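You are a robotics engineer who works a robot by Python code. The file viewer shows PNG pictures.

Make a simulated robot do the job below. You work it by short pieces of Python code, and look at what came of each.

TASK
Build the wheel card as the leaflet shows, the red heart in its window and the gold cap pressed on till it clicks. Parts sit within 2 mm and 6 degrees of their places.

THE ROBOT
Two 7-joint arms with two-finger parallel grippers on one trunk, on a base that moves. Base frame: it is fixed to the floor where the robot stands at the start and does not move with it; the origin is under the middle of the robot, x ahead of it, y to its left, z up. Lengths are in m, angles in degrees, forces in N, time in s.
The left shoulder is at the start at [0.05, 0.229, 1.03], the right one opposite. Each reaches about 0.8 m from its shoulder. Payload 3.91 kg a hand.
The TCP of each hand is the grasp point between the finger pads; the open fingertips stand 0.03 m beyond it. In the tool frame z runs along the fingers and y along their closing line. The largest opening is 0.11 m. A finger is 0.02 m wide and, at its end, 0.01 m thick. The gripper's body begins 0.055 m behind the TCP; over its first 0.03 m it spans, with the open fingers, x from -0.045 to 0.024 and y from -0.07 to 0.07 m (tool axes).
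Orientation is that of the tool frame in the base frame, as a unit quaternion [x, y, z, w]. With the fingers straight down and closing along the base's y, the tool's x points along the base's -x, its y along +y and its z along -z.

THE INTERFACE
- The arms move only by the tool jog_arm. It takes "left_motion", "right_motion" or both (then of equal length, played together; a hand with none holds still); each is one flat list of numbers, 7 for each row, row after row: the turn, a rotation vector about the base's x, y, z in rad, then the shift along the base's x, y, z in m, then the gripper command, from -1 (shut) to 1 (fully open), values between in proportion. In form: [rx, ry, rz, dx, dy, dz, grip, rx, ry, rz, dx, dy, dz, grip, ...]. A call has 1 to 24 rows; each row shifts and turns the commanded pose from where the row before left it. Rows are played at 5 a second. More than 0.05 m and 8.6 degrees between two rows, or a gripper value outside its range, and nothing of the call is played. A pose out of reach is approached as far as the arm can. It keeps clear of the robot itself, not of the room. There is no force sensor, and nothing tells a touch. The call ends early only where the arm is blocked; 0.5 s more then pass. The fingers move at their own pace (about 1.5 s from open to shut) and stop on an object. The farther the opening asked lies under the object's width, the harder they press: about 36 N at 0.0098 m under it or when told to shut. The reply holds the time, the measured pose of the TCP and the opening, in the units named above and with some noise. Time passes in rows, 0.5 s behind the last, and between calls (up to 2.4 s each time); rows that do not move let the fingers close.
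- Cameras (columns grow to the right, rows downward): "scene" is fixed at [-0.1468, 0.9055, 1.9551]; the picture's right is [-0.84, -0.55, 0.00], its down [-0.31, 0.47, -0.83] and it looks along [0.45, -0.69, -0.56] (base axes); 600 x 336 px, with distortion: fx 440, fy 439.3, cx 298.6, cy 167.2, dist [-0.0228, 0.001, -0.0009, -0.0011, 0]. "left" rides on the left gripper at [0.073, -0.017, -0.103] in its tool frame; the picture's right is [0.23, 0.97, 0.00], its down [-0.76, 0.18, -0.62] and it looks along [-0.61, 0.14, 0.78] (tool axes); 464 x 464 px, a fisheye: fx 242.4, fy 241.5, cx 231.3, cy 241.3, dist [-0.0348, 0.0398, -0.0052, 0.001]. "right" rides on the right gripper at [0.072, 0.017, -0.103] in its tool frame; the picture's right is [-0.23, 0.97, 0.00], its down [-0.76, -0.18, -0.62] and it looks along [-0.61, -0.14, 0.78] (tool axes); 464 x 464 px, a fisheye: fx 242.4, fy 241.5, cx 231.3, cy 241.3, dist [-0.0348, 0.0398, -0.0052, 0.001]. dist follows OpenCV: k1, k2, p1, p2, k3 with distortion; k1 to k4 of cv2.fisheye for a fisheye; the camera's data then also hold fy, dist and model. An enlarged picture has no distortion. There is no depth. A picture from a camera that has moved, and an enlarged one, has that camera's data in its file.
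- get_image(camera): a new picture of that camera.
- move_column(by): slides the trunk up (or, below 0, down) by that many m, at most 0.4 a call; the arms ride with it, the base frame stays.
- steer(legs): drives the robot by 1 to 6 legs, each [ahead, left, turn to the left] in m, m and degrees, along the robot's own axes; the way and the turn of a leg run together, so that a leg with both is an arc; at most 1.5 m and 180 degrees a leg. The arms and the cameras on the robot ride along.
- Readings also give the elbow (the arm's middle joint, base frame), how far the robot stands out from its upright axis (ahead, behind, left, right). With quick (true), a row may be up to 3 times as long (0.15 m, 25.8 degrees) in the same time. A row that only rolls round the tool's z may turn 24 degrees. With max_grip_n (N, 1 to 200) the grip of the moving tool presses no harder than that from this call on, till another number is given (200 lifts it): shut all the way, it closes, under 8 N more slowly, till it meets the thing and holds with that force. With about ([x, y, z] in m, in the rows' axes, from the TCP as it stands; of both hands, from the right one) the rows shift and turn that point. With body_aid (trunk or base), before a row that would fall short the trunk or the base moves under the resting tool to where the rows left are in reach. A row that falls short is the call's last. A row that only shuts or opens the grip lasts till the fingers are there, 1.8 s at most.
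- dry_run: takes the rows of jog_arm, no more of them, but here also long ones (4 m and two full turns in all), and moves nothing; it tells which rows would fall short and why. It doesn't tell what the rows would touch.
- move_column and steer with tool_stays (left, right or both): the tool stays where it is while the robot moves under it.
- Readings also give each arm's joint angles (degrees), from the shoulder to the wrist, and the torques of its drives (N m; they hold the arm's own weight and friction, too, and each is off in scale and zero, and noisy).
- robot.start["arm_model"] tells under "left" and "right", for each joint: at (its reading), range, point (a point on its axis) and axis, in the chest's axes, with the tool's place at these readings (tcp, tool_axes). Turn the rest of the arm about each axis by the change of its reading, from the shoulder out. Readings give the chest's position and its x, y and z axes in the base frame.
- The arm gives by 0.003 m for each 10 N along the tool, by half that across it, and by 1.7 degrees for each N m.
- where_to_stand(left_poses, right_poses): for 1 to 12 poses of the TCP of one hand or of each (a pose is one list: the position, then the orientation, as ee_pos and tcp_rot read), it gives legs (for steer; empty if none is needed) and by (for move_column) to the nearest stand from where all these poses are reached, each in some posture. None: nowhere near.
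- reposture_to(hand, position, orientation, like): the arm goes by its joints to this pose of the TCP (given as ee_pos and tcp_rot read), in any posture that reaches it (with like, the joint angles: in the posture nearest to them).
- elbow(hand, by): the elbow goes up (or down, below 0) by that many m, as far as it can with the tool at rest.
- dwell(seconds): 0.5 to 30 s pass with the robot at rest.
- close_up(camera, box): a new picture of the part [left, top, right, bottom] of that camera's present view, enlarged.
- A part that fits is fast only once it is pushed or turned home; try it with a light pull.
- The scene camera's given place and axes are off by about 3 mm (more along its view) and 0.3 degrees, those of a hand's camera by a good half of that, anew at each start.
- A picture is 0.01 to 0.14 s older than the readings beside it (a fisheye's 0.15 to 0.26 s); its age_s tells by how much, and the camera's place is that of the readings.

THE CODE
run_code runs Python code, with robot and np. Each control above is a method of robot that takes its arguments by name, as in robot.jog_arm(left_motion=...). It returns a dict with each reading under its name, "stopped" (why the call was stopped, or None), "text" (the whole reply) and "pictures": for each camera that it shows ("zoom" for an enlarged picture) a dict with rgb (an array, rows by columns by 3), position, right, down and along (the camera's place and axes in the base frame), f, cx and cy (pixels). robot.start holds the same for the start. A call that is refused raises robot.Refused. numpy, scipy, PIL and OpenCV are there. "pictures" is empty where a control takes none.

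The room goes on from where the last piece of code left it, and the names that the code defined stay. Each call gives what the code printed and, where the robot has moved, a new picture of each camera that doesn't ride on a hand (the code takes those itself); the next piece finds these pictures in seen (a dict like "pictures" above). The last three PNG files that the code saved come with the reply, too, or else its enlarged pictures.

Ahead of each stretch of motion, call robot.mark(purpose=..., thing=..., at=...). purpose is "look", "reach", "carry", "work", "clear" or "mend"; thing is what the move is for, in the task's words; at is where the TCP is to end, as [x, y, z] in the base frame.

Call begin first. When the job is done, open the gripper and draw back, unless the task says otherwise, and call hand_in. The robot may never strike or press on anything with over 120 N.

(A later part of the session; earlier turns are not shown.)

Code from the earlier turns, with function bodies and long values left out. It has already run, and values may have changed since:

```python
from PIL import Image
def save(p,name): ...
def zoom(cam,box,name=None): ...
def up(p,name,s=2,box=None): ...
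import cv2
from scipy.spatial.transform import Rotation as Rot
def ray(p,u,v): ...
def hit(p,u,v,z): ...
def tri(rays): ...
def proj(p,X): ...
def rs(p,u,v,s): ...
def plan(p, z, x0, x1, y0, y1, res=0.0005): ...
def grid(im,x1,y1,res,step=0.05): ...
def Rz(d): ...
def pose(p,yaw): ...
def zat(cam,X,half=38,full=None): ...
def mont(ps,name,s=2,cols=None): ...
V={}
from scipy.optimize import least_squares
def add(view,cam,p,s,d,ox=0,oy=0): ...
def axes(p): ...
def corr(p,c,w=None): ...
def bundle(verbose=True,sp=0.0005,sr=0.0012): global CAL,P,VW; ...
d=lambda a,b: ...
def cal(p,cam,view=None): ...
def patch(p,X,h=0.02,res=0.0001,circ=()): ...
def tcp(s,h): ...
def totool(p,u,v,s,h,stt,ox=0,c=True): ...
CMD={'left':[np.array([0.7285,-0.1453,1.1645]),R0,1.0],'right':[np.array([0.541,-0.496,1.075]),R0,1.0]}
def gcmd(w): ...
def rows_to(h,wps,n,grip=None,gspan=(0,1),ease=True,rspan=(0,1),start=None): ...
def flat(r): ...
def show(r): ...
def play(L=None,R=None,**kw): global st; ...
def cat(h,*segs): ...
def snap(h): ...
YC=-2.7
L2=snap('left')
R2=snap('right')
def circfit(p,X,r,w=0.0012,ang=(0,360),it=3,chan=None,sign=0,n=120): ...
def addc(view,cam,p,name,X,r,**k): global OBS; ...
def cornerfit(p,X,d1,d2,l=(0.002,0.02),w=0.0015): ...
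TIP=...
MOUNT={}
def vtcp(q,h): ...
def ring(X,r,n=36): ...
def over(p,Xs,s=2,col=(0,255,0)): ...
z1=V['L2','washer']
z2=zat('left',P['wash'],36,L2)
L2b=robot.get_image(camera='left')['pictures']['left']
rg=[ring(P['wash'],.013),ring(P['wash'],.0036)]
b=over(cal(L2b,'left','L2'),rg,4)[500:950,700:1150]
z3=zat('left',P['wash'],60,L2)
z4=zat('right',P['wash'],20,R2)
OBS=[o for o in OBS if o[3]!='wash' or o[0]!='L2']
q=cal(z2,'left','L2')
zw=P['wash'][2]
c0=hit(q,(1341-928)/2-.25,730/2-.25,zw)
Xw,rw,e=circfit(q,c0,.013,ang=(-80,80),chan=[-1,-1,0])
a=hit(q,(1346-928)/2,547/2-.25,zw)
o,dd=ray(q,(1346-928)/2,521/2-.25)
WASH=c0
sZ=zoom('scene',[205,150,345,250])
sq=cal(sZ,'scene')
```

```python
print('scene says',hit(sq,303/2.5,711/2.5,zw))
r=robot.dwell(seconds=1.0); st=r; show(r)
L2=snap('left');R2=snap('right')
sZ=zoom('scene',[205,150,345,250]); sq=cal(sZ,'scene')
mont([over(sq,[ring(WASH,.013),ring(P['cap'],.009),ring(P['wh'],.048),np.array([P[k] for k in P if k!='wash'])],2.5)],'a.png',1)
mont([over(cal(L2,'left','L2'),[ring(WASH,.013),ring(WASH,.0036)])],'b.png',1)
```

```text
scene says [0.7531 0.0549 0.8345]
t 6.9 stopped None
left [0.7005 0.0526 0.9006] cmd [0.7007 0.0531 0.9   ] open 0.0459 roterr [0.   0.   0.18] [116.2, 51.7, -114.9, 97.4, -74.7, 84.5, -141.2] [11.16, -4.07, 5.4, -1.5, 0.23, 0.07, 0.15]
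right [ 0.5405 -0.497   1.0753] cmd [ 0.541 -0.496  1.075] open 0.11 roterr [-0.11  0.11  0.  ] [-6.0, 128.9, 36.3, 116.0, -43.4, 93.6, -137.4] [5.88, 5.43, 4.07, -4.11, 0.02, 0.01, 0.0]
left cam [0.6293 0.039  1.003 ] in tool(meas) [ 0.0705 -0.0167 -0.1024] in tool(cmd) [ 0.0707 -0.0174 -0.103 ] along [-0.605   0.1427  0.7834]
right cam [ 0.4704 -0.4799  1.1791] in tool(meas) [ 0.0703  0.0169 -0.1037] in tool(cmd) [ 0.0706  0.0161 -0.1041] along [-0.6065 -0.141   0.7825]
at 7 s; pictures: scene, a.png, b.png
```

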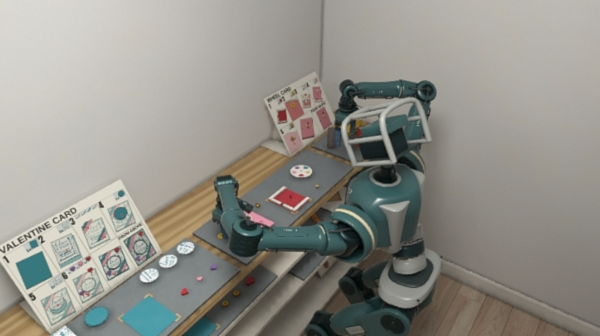

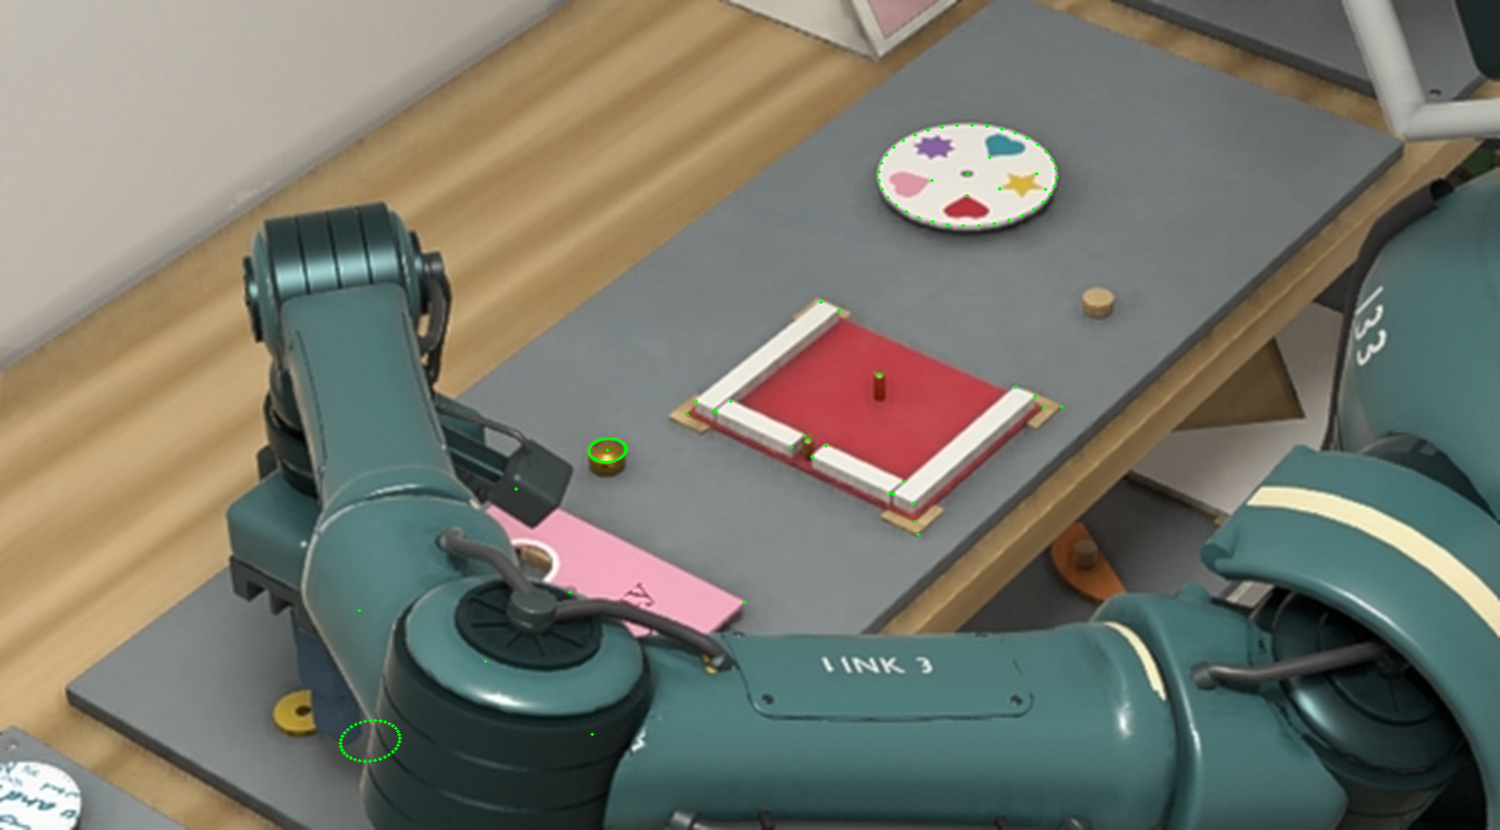

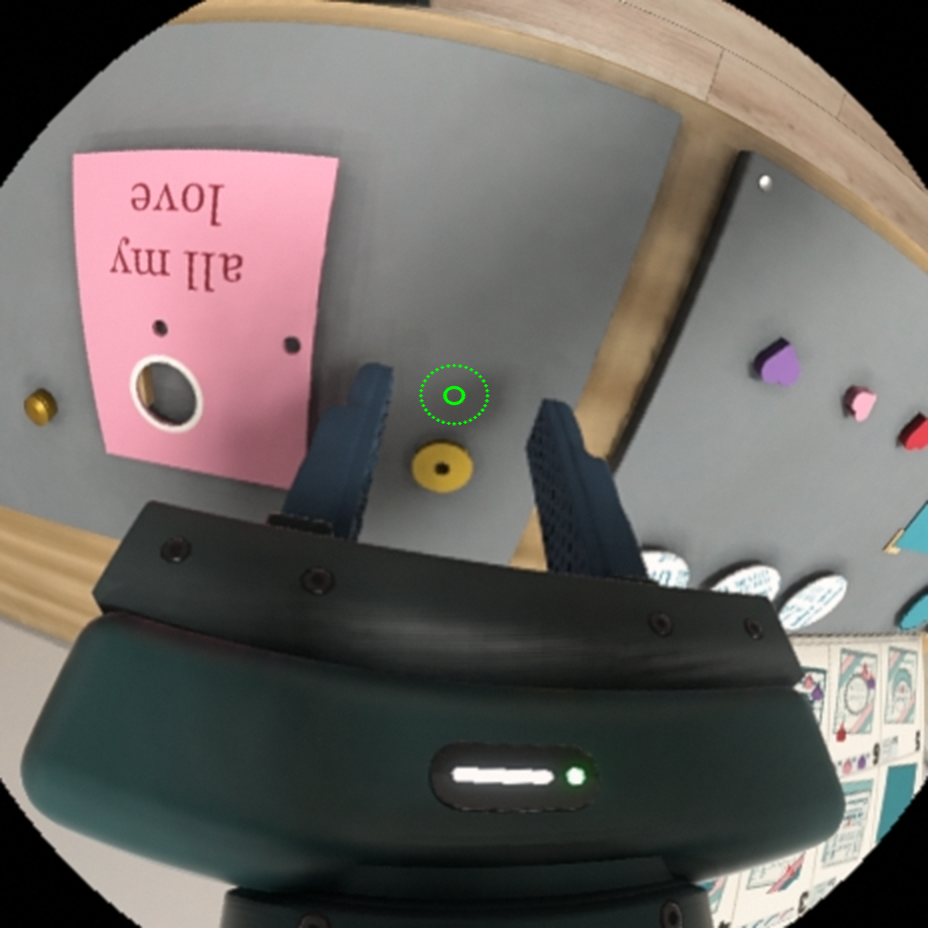

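```python
def fitmount():
  for h in TIP:
    A0=np.array([[0.2274,0.9738,0],[-0.7607,0.1777,-0.6243],[-0.6079,0.142,0.7812]]).T if h=='left' else np.array([[-0.2274,0.9738,0],[-0.7607,-0.1777,-0.6243],[-0.6079,-0.142,0.7812]]).T
    A0=Rot.from_matrix(A0).as_matrix(); t0=np.array([0.073,-0.017,-0.103] if h=='left' else [0.072,0.017,-0.103])
    def f(x):
        A=A0@Rot.from_rotvec(x[3:6]).as_matrix();res=[]
        for p,u,v,ox,(sx,sy) in TIP[h]:
            c=A.T@(np.array([sx*x[6],sy*x[7],0.03])-t0-x[:3])
            res+= [(p['cx']+p['f']*c[0]/c[2]-((u-ox+.5)/2-.5))/1.0,(p['cy']+p['f']*c[1]/c[2]-((v+.5)/2-.5))/1.0]
        return np.r_[res,x[:3]/0.001,(x[3:6]-CAL[h][3:])/0.002,(x[6]-0.0097)/0.0005,(x[7]-0.0554)/0.0003]
    s=least_squares(f,np.r_[np.zeros(6),.0097,.0554],x_scale=.001)
    print(h,t0+s.x[:3],np.degrees(s.x[3:6]),s.x[6:],s.fun[:8].round(1))
    MOUNT[h]=(t0+s.x[:3],A0@Rot.from_rotvec(s.x[3:6]).as_matrix())
fitmount()
z2=zat('left',[0.753,0.055,zw],25,L2);q=cal(z2,'left','L2')
c0=hit(cal(L2,'left','L2'),221,234,zw)
Xw,rw,e=circfit(q,c0,.013,ang=(-85,85),chan=[-1,-1,0]);print(c0,Xw,rw,e)
WASH=Xw
pv,Rv=vtcp(cal(L2,'left','L2'),'left');print('vtcp',pv,np.degrees((Rv*CMD['left'][1].inv()).as_rotvec()),'cmd',CMD['left'][0])
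mont([over(q,[ring(WASH,.013),ring(WASH,.0036)])],'b.png',1)
```

```text
left [ 0.0734 -0.0177 -0.1023] [0.1783 0.0827 0.133 ] [0.0097 0.0555] [ 0.1 -0.6 -0.1  0.6 -0.5  0.4  0.4 -0.5]
right [ 0.0729  0.0157 -0.1038] [ 0.0909 -0.0696  0.1578] [0.0095 0.0552] [ 0.3  0.7 -0.6 -0.9 -0.2 -0.8  0.3  1.1]
[0.7525 0.0542 0.8345] [0.7532 0.0544 0.8345] 0.012903547030787985 0.03161844510952538
vtcp [0.7027 0.0539 0.8998] [0.2204 0.2613 0.1173] cmd [0.7007 0.0531 0.9   ]
at 7 s; pictures: b.png
```

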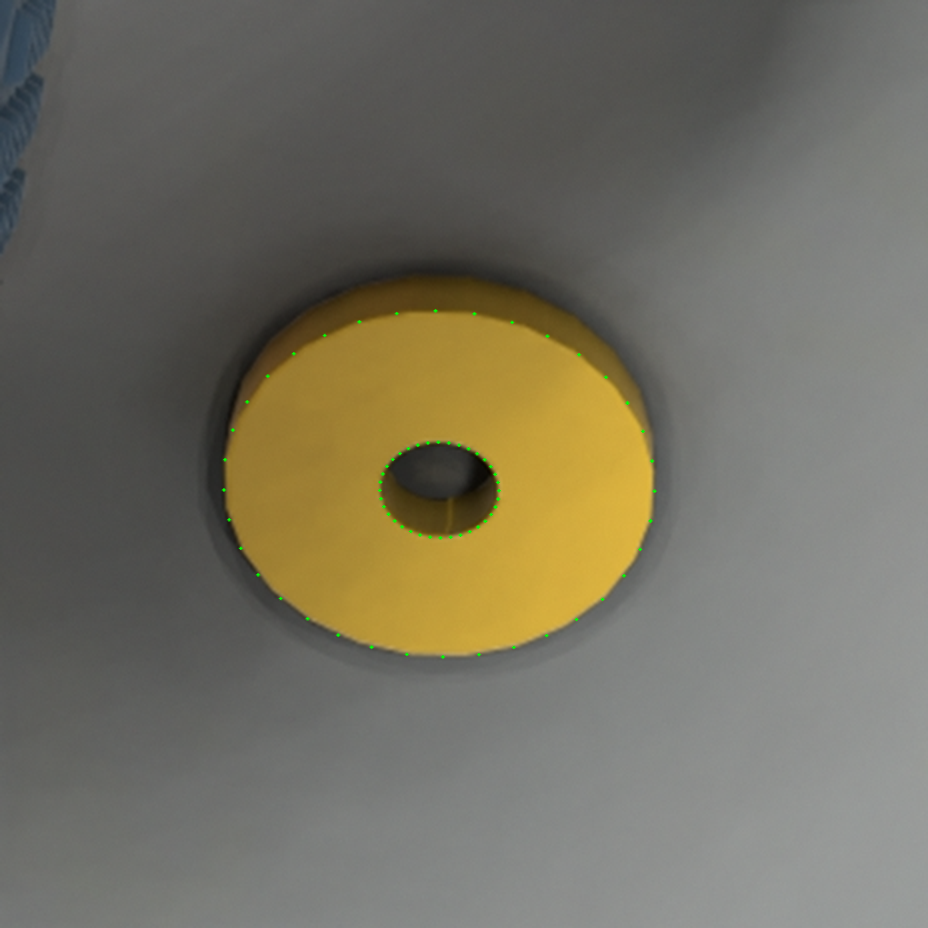

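```python
tgt=CMD['left'][0]+np.array([WASH[0],WASH[1],0.8613])-pv
print(tgt)
robot.mark(purpose='reach',thing='yellow washer',at=list(map(float,tgt)))
play(L=rows_to('left',([[tgt[0],tgt[1],0.895],[tgt[0],tgt[1],0.885],tgt],YC),7))
L3=snap('left')
z2=zat('left',WASH,40,L3);q=cal(z2,'left')
Xw,rw,e=circfit(q,WASH,.013,ang=(-60,60),chan=[-1,-1,0],w=0.002);print(Xw,rw,e)
pv,Rv=vtcp(q,'left');print('vtcp',pv,'washer in tool',Rv.inv().apply(Xw-pv))
mont([over(q,[ring(Xw,.013),ring(Xw,.0036)])],'b.png',1)
```

```text
[0.7512 0.0536 0.8615]
t 8.5 stopped None
left [0.7514 0.0524 0.8608] cmd [0.7512 0.0536 0.8615] open 0.0459 roterr [0.   0.   0.18] [108.4, 44.8, -114.3, 84.3, -75.8, 80.7, -147.0] [12.66, -2.92, 5.38, -1.79, 0.21, -0.02, 0.18]
right [ 0.5404 -0.497   1.0754] cmd [ 0.541 -0.496  1.075] open 0.11 roterr [-0.11  0.11  0.  ] [-6.0, 128.9, 36.3, 116.0, -43.4, 93.6, -137.4] [5.71, 5.43, 4.02, -4.1, 0.01, -0.03, -0.01]
left cam [0.6794 0.0389 0.9641] in tool(meas) [ 0.0713 -0.0167 -0.1033] in tool(cmd) [ 0.071  -0.0181 -0.1026] along [-0.6044  0.1433  0.7837]
[0.7535 0.0566 0.8345] 0.012835028616521783 0.46143977974730677
vtcp [0.7529 0.0532 0.861 ] washer in tool [-0.0005  0.0034  0.0266]
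at 9 s; pictures: scene, b.png
```

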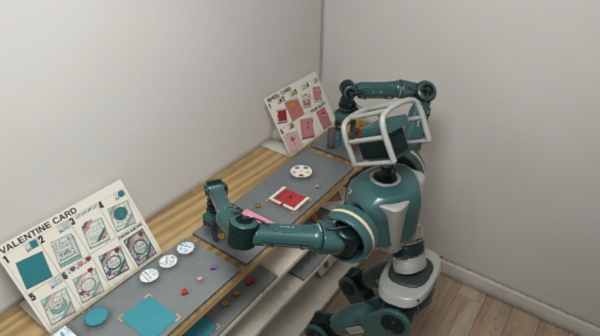

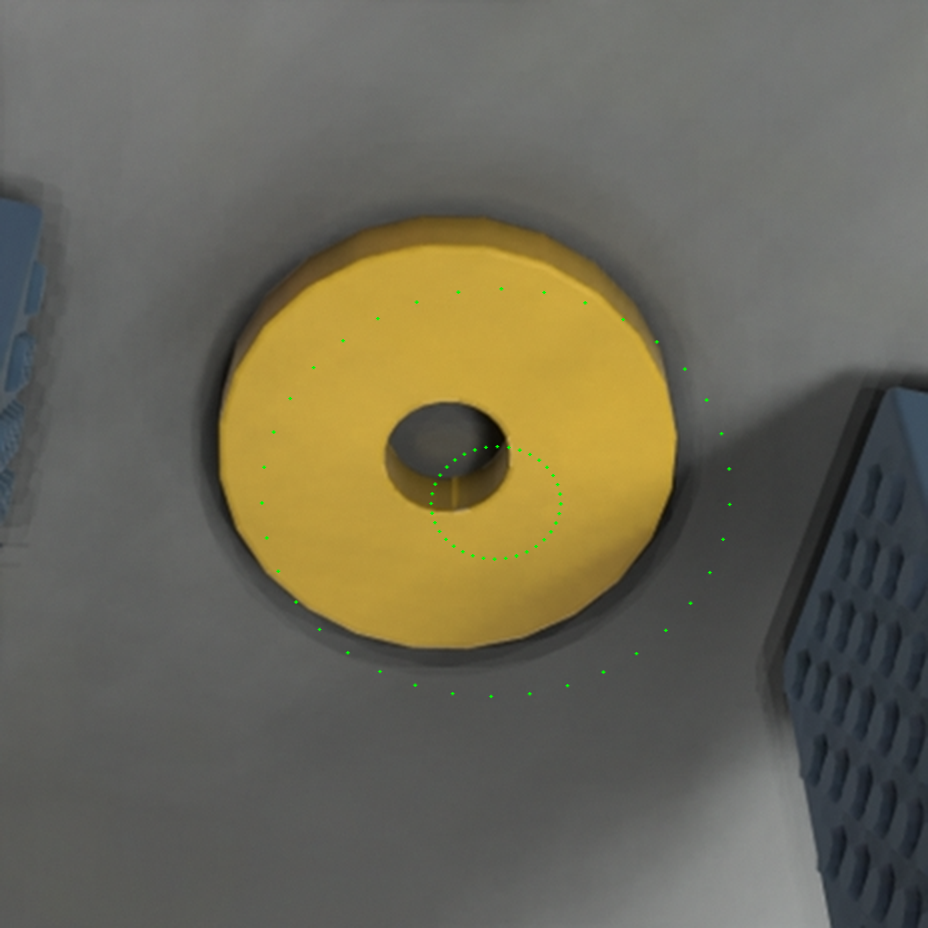

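```python
L3=snap('left')
z2=zat('left',WASH,40,L3);q=cal(z2,'left')
Xw,rw,e=circfit(q,WASH,.013,ang=(-60,60),chan=[-1,-1,0],w=0.002,it=5);print(Xw,rw,e)
pv,Rv=vtcp(q,'left');print('vtcp',pv,'washer in tool',Rv.inv().apply(Xw-pv))
mont([over(q,[ring(Xw,.013),ring(Xw,.0036)])],'b.png',1)
```

```text
left cam [0.6794 0.0389 0.9641] in tool(meas) [ 0.0713 -0.0167 -0.1033] in tool(cmd) [ 0.071  -0.0181 -0.1026] along [-0.6044  0.1433  0.7837]
[0.7446 0.0579 0.8345] 0.02022371039981423 0.20654842341672092
vtcp [0.7529 0.0532 0.861 ] washer in tool [0.0084 0.0043 0.0266]
at 9 s; pictures: b.png
```

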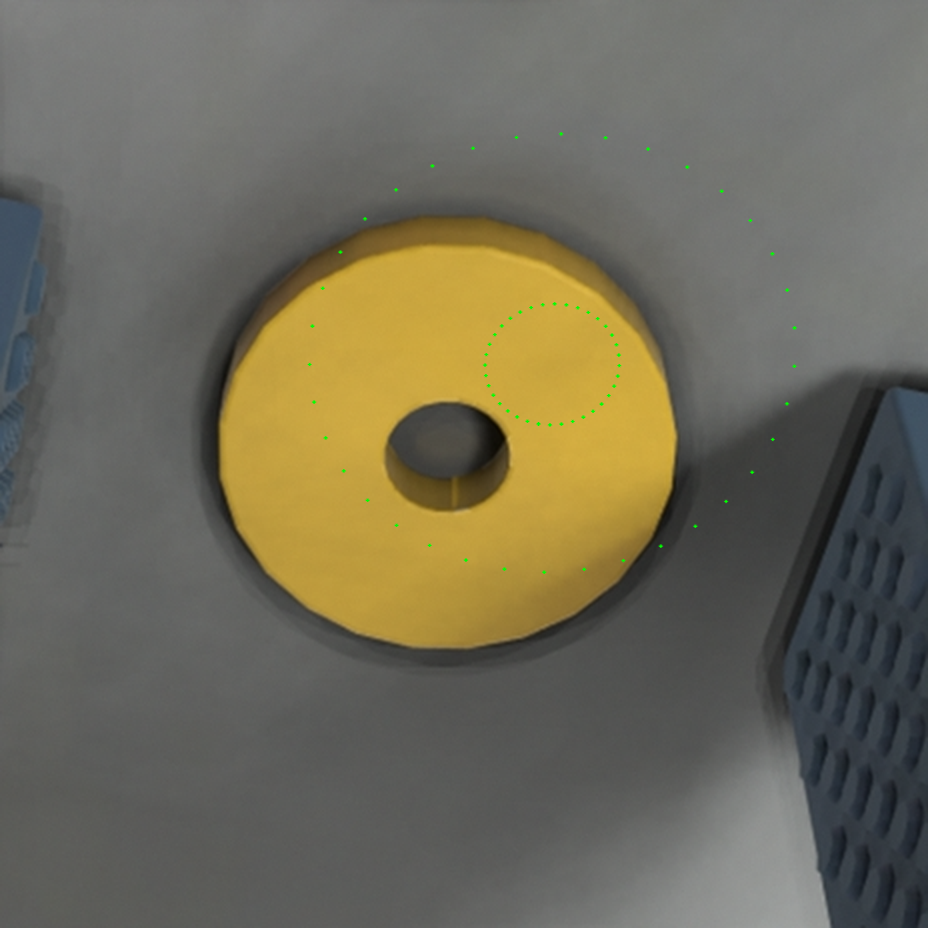

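```python
st=robot.dwell(seconds=0.5);show(st)
L3=snap('left')
z2=zat('left',WASH,40,L3);q=cal(z2,'left')
def washfit(q,z):
    im=q['rgb'].astype(float); m=((im[...,0]+im[...,1])/2-im[...,2]>60).astype(np.uint8)
    n,lab,stt,cen=cv2.connectedComponentsWithStats(m);k=1+stt[1:,4].argmax()
    X=hit(q,*cen[k],z)
    return circfit(q,X,.013,ang=(-75,75),chan=[-.5,-.5,1],w=0.0015,it=3)
Xw,rw,e=washfit(q,zw);print(Xw,rw,e)
pv,Rv=vtcp(q,'left');print('vtcp',pv,'washer in tool',Rv.inv().apply(Xw-pv))
mont([over(q,[ring(Xw,.013),ring(Xw,.0036)])],'b.png',1)
```

```text
t 9.0 stopped None
left [0.7515 0.0523 0.8607] cmd [0.7512 0.0536 0.8615] open 0.0459 roterr [0.   0.   0.18] [108.4, 44.8, -114.3, 84.3, -75.8, 80.7, -147.0] [12.67, -3.19, 5.17, -1.39, 0.23, 0.04, 0.17]
right [ 0.5404 -0.497   1.0753] cmd [ 0.541 -0.496  1.075] open 0.11 roterr [-0.11  0.11  0.  ] [-6.0, 128.9, 36.3, 116.0, -43.4, 93.6, -137.4] [5.89, 5.53, 4.06, -4.13, 0.02, -0.02, -0.01]
left cam [0.6795 0.0388 0.9641] in tool(meas) [ 0.0713 -0.0167 -0.1034] in tool(cmd) [ 0.0709 -0.0182 -0.1026] along [-0.6047  0.1435  0.7834]
[0.7533 0.0536 0.8345] 0.012880878938115773 0.02547886221854114
vtcp [0.7531 0.0531 0.8611] washer in tool [-0.0003  0.0005  0.0266]
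at 9 s; pictures: scene, b.png
```

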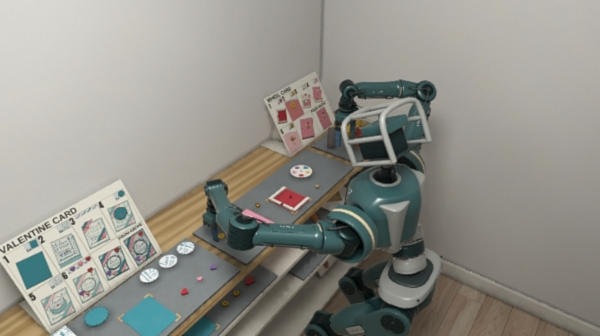

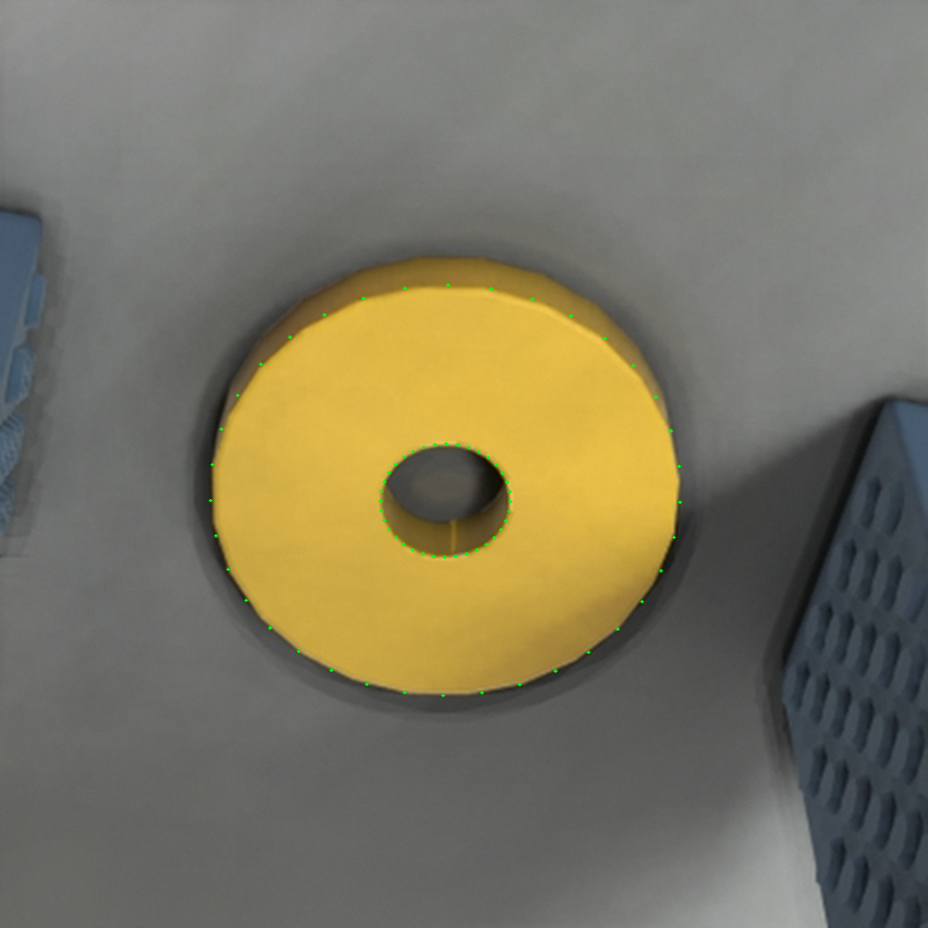

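```python
def hold(h,n,g=None):
    s=CMD[h]; g=s[2] if g is None else g
    return np.tile([0,0,0,0,0,0,g],(n,1)).astype(float),[s[0],s[1],g]
def pad(seq,n=2):
    r,s=seq; return np.vstack([r,np.tile([0,0,0,0,0,0,s[2]],(n,1))]),s
play(L=hold('left',1,-1.0),max_grip_n=15)
assert 0.021<st['left_opening']<0.028
off=CMD['left'][0]-pv
tgt=np.array([P['pin1'][0]+off[0],P['pin1'][1]+off[1]-0.0005,0.925])
robot.mark(purpose='carry',thing='yellow washer',at=[float(tgt[0]),float(tgt[1]),0.863])
c=CMD['left'][0]
play(L=pad(rows_to('left',([[c[0],c[1],0.95],[0.72,-0.05,0.95],[tgt[0],tgt[1],0.95],tgt],YC),14)))
L4=snap('left');R4=snap('right')
up(L4,'a.png',2)
```

```text
t 10.7 stopped None
left [0.7515 0.0522 0.8608] cmd [0.7512 0.0536 0.8615] open 0.0242 roterr [0.   0.   0.18] [108.4, 44.8, -114.3, 84.4, -75.8, 80.7, -147.0] [12.85, -2.93, 5.38, -1.49, 0.23, 0.12, 0.18]
right [ 0.5405 -0.497   1.0753] cmd [ 0.541 -0.496  1.075] open 0.11 roterr [-0.11  0.11  0.  ] [-6.0, 128.9, 36.3, 116.0, -43.4, 93.6, -137.4] [5.87, 5.49, 4.06, -4.12, 0.02, -0.03, 0.0]
t 14.0 stopped None
left [ 0.6635 -0.2761  0.925 ] cmd [ 0.6638 -0.275   0.925 ] open 0.0242 roterr [0.   0.   0.29] [114.4, 3.5, -105.2, 82.1, -63.6, 81.1, -109.3] [12.56, 1.29, 4.86, -2.27, 0.16, 0.02, 0.14]
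right [ 0.5404 -0.497   1.0754] cmd [ 0.541 -0.496  1.075] open 0.11 roterr [-0.11  0.11  0.  ] [-5.9, 129.0, 36.4, 115.8, -43.3, 93.8, -137.5] [5.93, 5.03, 4.03, -4.12, 0.02, -0.02, -0.01]
left cam [ 0.592  -0.2898  1.0283] in tool(meas) [ 0.0709 -0.0167 -0.1033] in tool(cmd) [ 0.0711 -0.0182 -0.1033] along [-0.6059  0.1423  0.7827]
right cam [ 0.4703 -0.4799  1.1792] in tool(meas) [ 0.0703  0.0169 -0.1037] in tool(cmd) [ 0.0707  0.0161 -0.1042] along [-0.6066 -0.1412  0.7824]
at 14 s; pictures: scene, a.png
```

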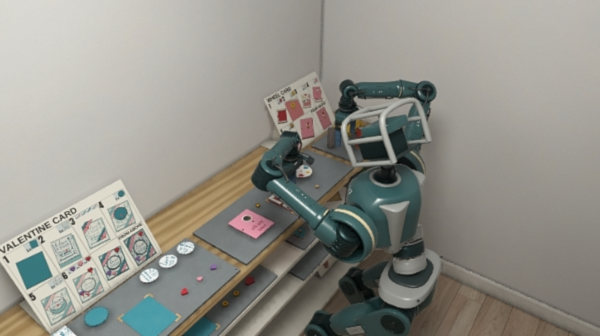

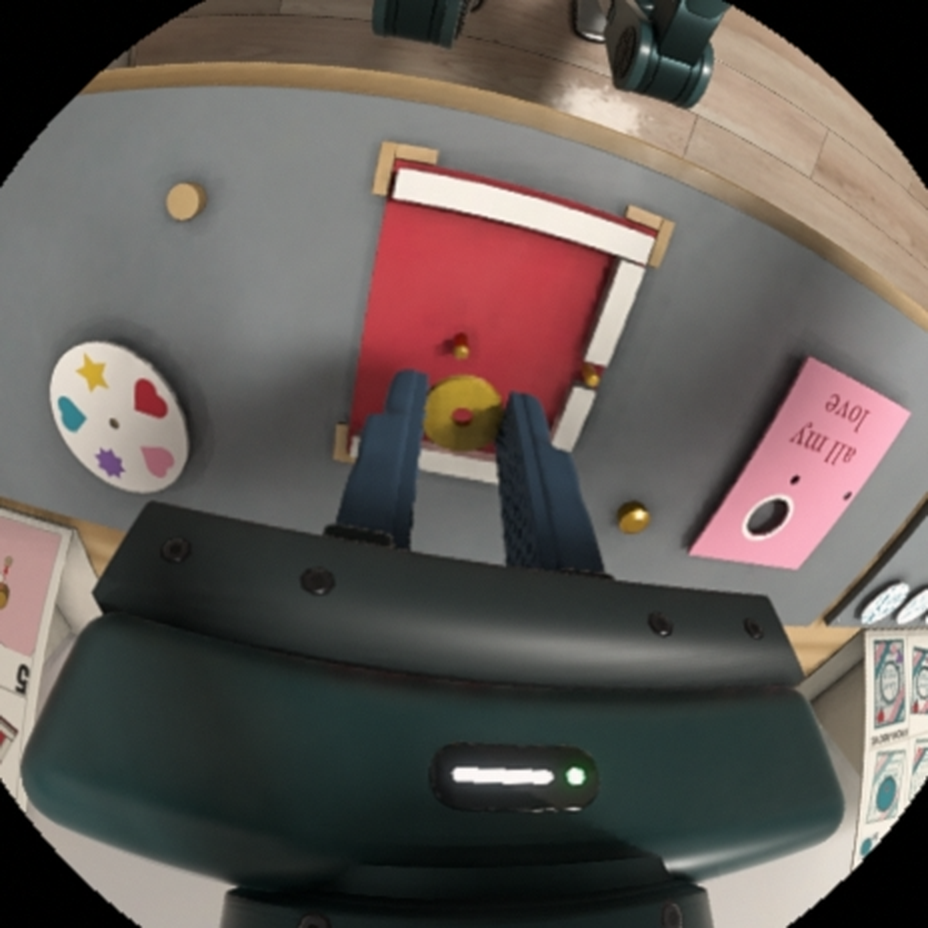

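```python
pv,Rv=vtcp(cal(L4,'left'),'left');print(pv)
Wt=pv+Rv.apply([0,0,.0266])
Z4={}
Z4['w']=zat('left',(Wt*0.6+P['pin1']*0.4),38,L4)
Z4['pin2']=zat('left',P['pin2'],36,L4)
Z4['nl']=zat('left',P['n3'],30,L4);Z4['nr']=zat('left',P['n1'],30,L4)
Z4['rw']=zat('right',(Wt+P['pin1'])/2,26,R4);Z4['wheel']=zat('left',P['wh'],36,L4)
mont([Z4['w'],Z4['pin2']],'a.png');mont([Z4['nl'],Z4['nr']],'b.png');mont([Z4['rw'],Z4['wheel']],'c.png')
```

```text
[ 0.6657 -0.2757  0.9254]
at 14 s; pictures: a.png, b.png, c.png
```

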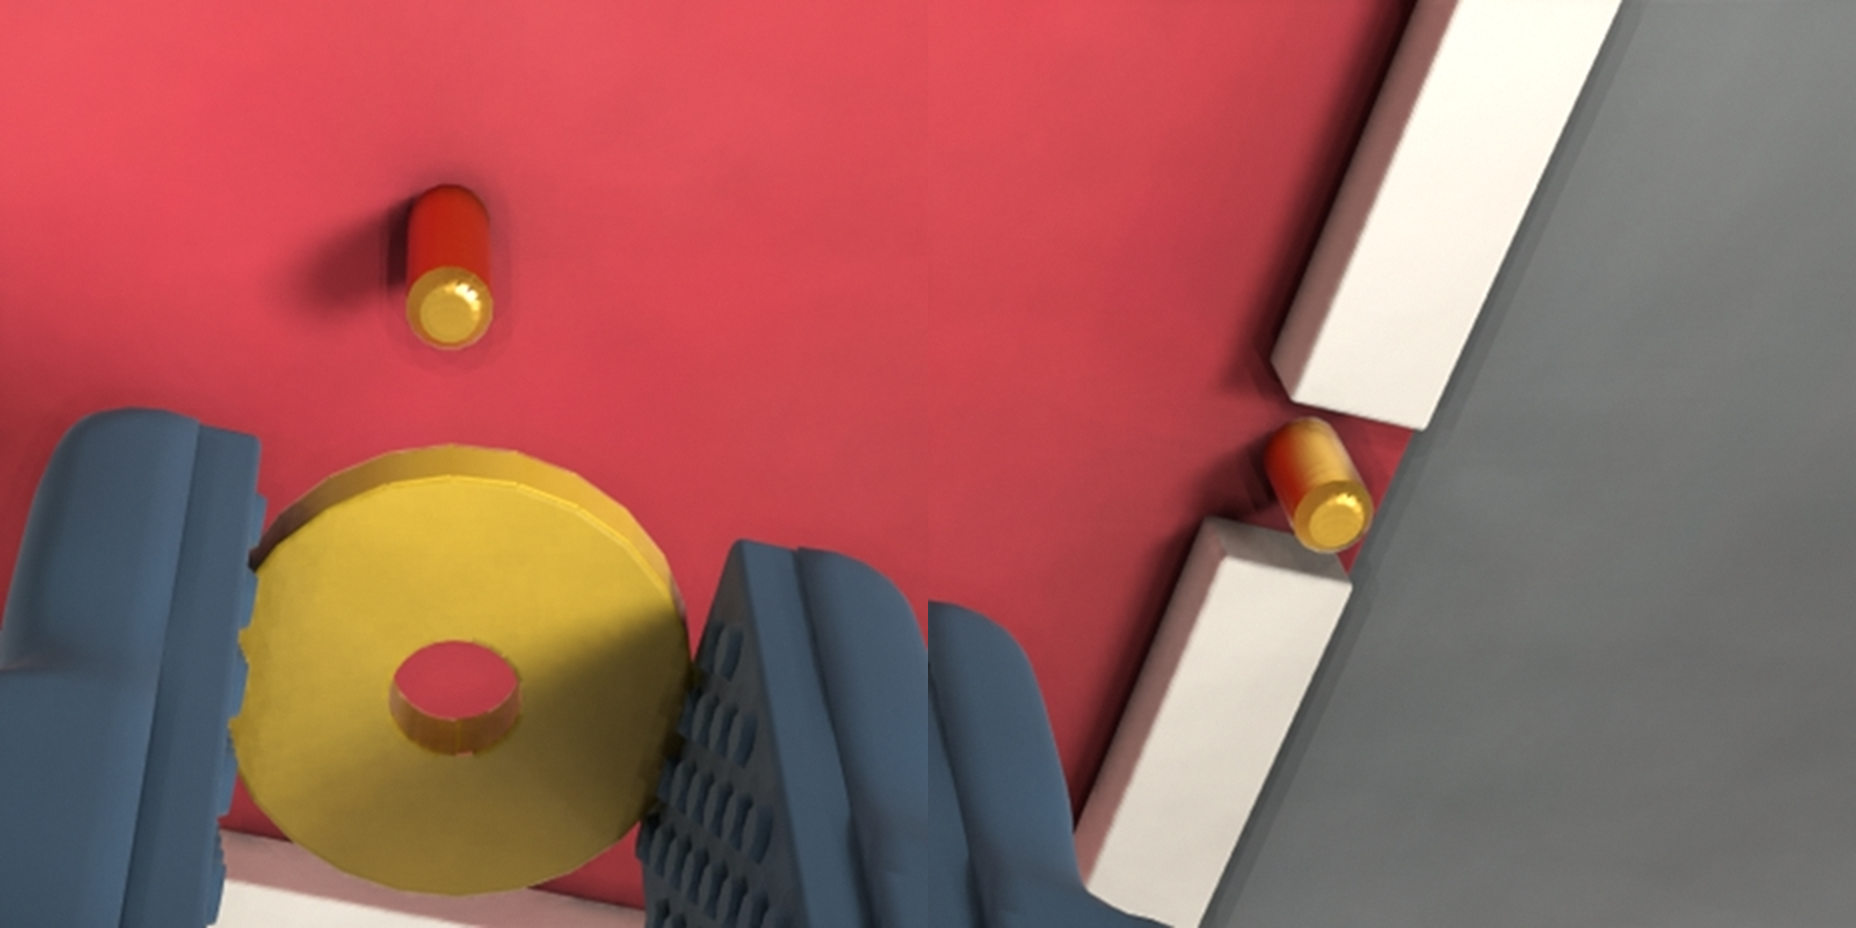

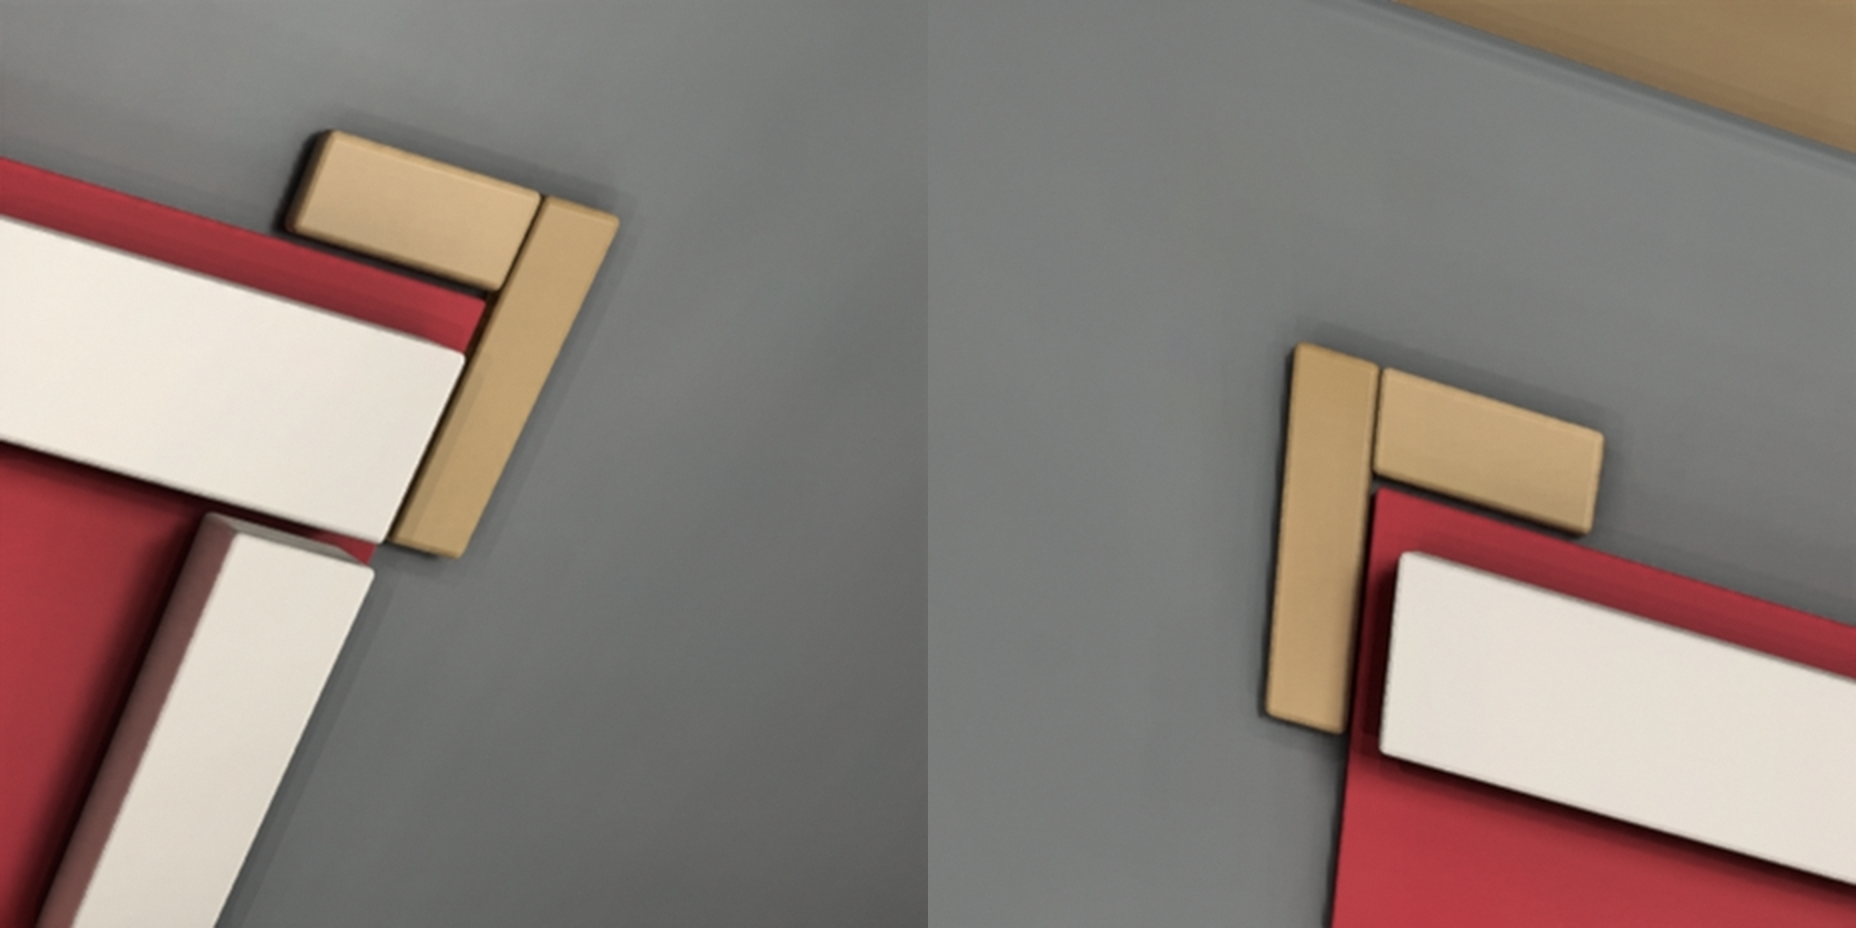

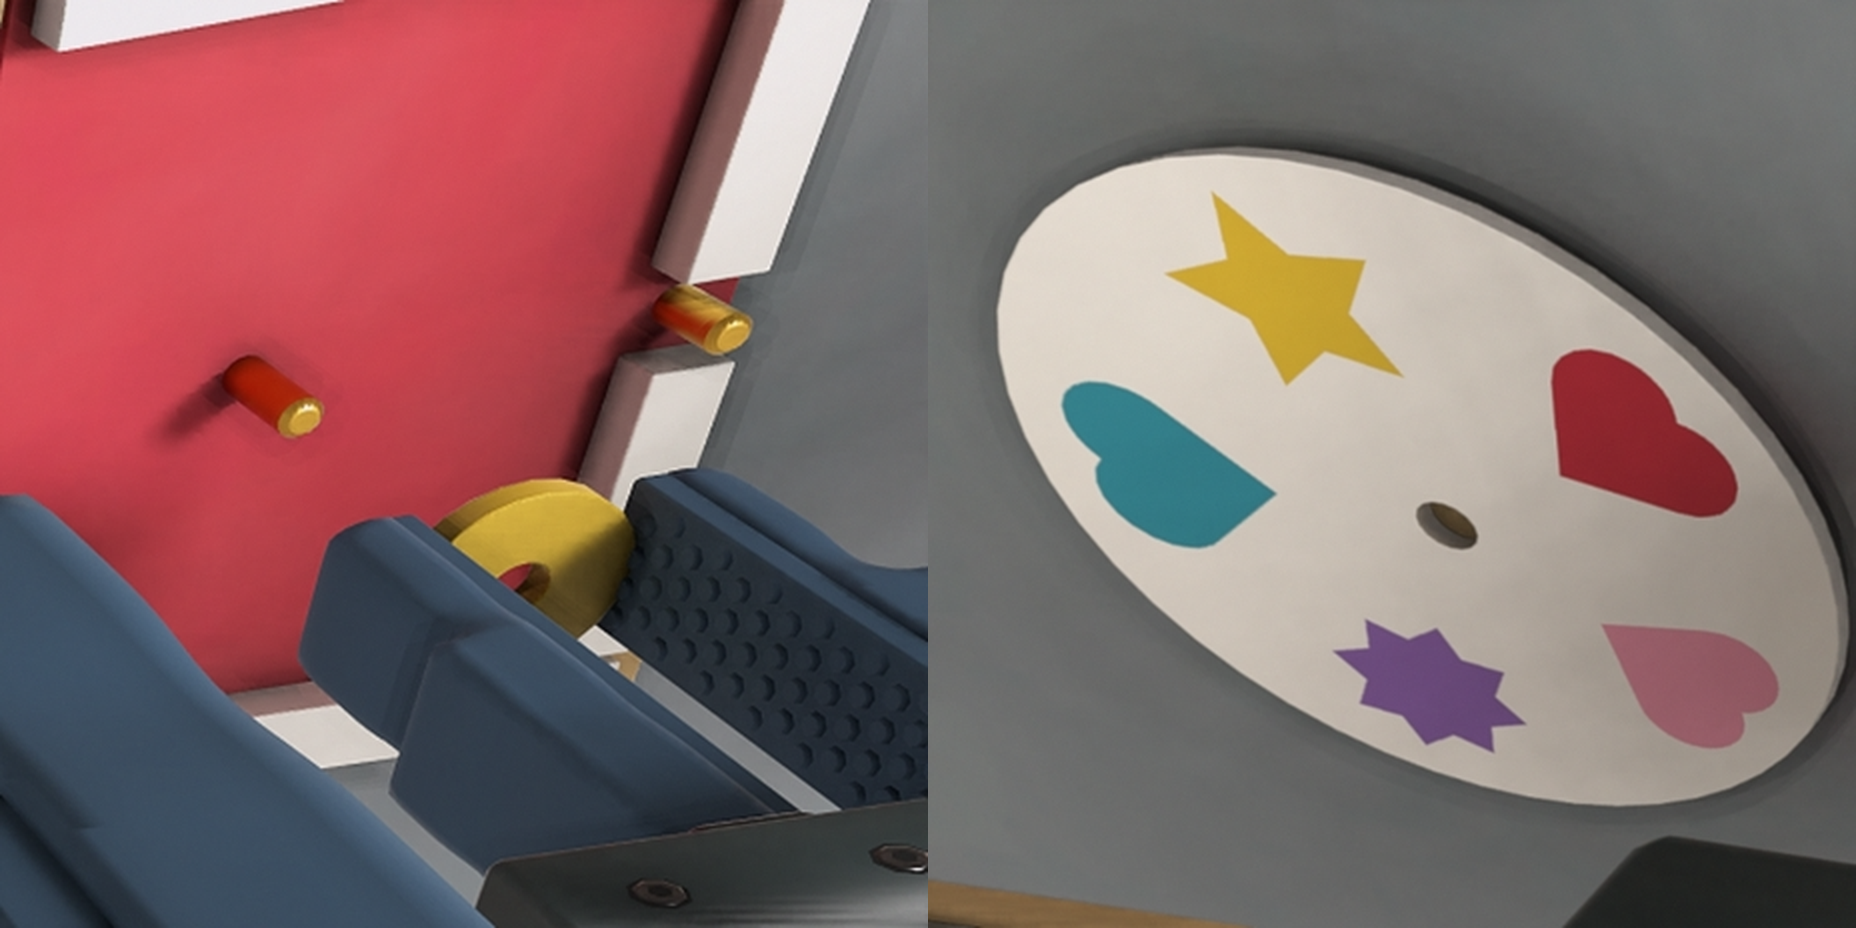

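```python
add('L4','left',Z4['w'],2,dict(pin1=(450,314)))
add('L4','left',Z4['pin2'],2,dict(pin2=(1336,521),a4=(1293,400),a3=(1424,431),b1=(1226,557),b2=(1352,587)),928)
add('L4','left',Z4['nl'],2,dict(n2=(466,353),n3=(383,544),a1=(237,532),a2=(375,569),cNL=(487,300),jNL=(620,219)))
add('L4','left',Z4['nr'],2,dict(n1=(1402,550),n4=(1380,751),cNR=(1379,490),jNR=(1296,343)),928)
add('L4','left',Z4['wheel'],2,dict(wh=(1447,525),wred=(1561,475),wteal=(1277,493),wpink=(1602,624),sa=(1212,190),sb=(1164,273),sc=(1404,377)),928)
add('R1','right',Z4['rw'],2,dict(pin1=(303,419),pin2=(732,335),a4=(691,283),a3=(769,270),b1=(651,373),b2=(734,361),n4=(58,52)))
bundle(sp=0.0005,sr=0.002);fitmount()
for k in ['h1','h2','cap','pin1','pin2','n1','cNL','jNL','wh']: print(k,P[k])
print('cover',d('vNR','vNL'),d('vFR','vFL'),d('vNR','vFR'),d('vNL','vFL'),d('h1','h2'),np.linalg.norm((P['pin1']-P['pin2'])[:2]),d('cNL','cNR'))
q=cal(Z4['w'],'left','L4');pv,Rv=vtcp(q,'left');print('vtcp',pv,np.degrees((Rv*CMD['left'][1].inv()).as_rotvec()))
qr=cal(Z4['rw'],'right','R1')
for dz in (.0256,.0266,.0276):
    H=hit(q,455.5/2-.25,698/2-.25,pv[2]-dz)
    Xr=circfit(qr,H,.013,ang=(30,130),chan=[-.5,-.5,1],w=0.001,it=2)
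    print(dz,H,circfit(q,H,.013,ang=(-55,55),chan=[-.5,-.5,1],w=0.0008,it=2))
H=hit(q,455.5/2-.25,698/2-.25,pv[2]-.0266)
print('pin-hole',P['pin1']-H)
mont([over(q,[ring(H,.013),ring(H,.0036),ring(P['pin1'],.002),ring(P['pin1']-[0,0,.016],.003)]),over(qr,[ring(H,.013),ring(H,.0036),ring(H-[0,0,.004],.013),ring(P['pin1'],.002)])],'a.png',1)
```

```text
cost 72.80889976834212 386
left [ 0.1908 -0.7925  0.4216] [0.1593 0.1368 0.0987]
right [-0.1565  0.8685 -0.48  ] [ 0.0952 -0.0233  0.0805]
scene [ 0.024   0.9558 -1.0951] [ 0.0084 -0.0903  0.0193]
L0 [-0.0053 -0.7041 -0.1847] [ 0.0086  0.0838 -0.0473]
L1 [ 0.0033 -0.0871  0.6246] [-0.0764 -0.1375 -0.0067]
L2 [ 0.1271  0.1751 -0.1362] [0.1551 0.0403 0.0409]
L4 [-0.1583  0.4911 -0.2337] [0.0333 0.0734 0.0103]
R1 [ 0.0414 -0.039   0.1491] [ 0.029   0.0477 -0.0485]
bad [('L1', 'b1', array([ 1.2, -0.1])), ('R1', 'cNR', array([0.5, 1.8])), ('L0', 'pin2', array([-0.7,  1.5])), ('L1', 'cap', array([-1.8, -0.2])), ('R1', 'pin2', array([-1.2,  0.1])), ('R1', 'a4', array([-3.4,  0.5])), ('R1', 'n4', array([-1.5, -0.3]))]
left [ 0.0734 -0.0177 -0.1023] [0.1798 0.0914 0.1274] [0.0097 0.0555] [ 0.1 -0.7 -0.1  0.5 -0.5  0.5  0.4 -0.4]
right [ 0.0729  0.0157 -0.1038] [ 0.1011 -0.0764  0.1519] [0.0095 0.0552] [ 0.4  0.6 -0.6 -0.9 -0.2 -0.8  0.3  1.1]
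h1 [ 0.6991 -0.0681  0.8404]
h2 [ 0.7019 -0.0101  0.8404]
cap [ 0.7489 -0.1613  0.8399]
pin1 [ 0.666  -0.2751  0.8479]
pin2 [ 0.6686 -0.2171  0.8441]
n1 [ 0.5969 -0.3108  0.8398]
cNL [ 0.5989 -0.206   0.8318]
jNL [ 0.5928 -0.1991  0.8315]
wh [ 0.73   -0.4547  0.8406]
cover 108.1 108.06 140.09 140.3 58.13 0.058046853463794526 107.88
vtcp [ 0.6652 -0.2747  0.9247] [0.0113 0.1909 0.1549]
0.0256 [ 0.6659 -0.2749  0.8991] (array([ 0.666 , -0.2749,  0.8991]), np.float64(0.012686359759128067), np.float64(0.032069136757397095))
0.0266 [ 0.6665 -0.2748  0.8981] (array([ 0.6666, -0.2748,  0.8981]), np.float64(0.012786965709805809), np.float64(0.03208821841550487))
0.0276 [ 0.667  -0.2747  0.8971] (array([ 0.6672, -0.2747,  0.8971]), np.float64(0.012879081250355183), np.float64(0.03205515801338408))
pin-hole [-0.0004 -0.0003 -0.0502]
at 14 s; pictures: a.png
```

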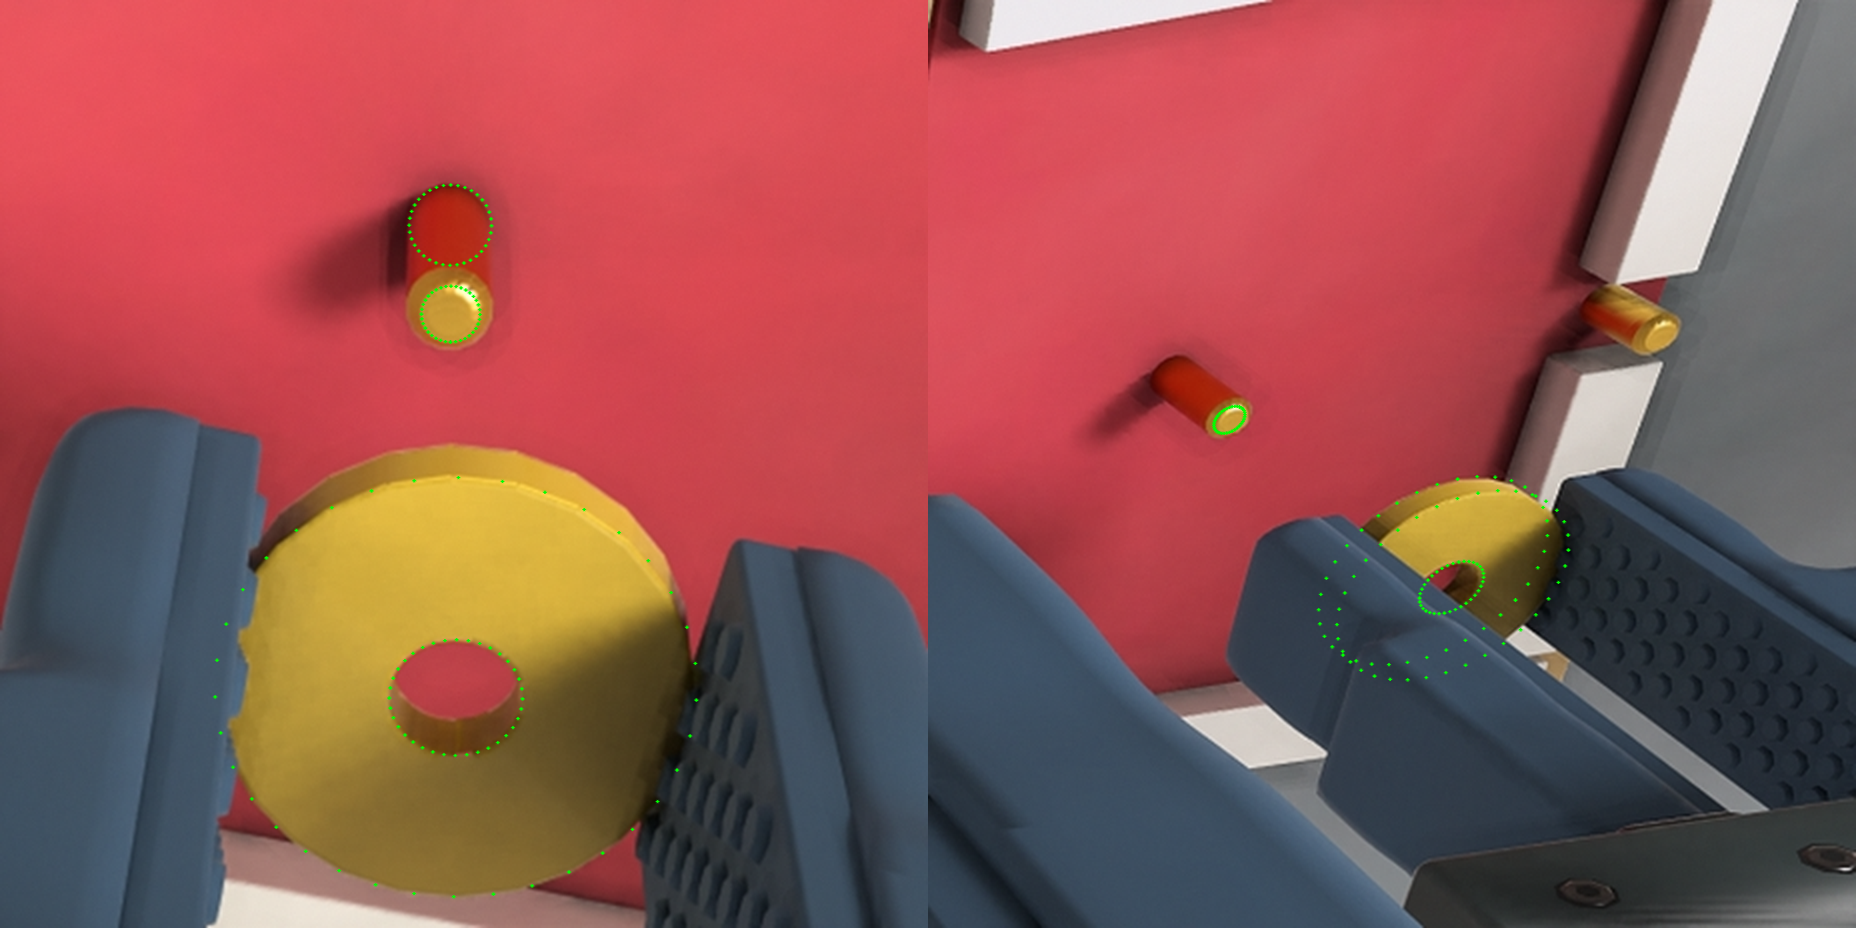

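```python
zr=zat('right',H,10,R4);qr=cal(zr,'right','R1');print(zr['f'])
ims=[]
for dz in (.0266,.0276,.0286):
    Hh=hit(q,455.5/2-.25,698/2-.25,pv[2]-dz)
    u,v=proj(qr,Hh)*5
    im=over(qr,[ring(Hh,.013,72),ring(Hh,.0036,24),ring(Hh-[0,0,.004],.013,72),ring(Hh-[0,0,.004],.0036,24)],5)
    if not ims: uu,vv=int(u),int(v)
    ims.append(im[vv-400:vv+260,uu-280:uu+360])
mont(ims,'a.png',1)
```

```text
1731.0
at 14 s; pictures: a.png
```

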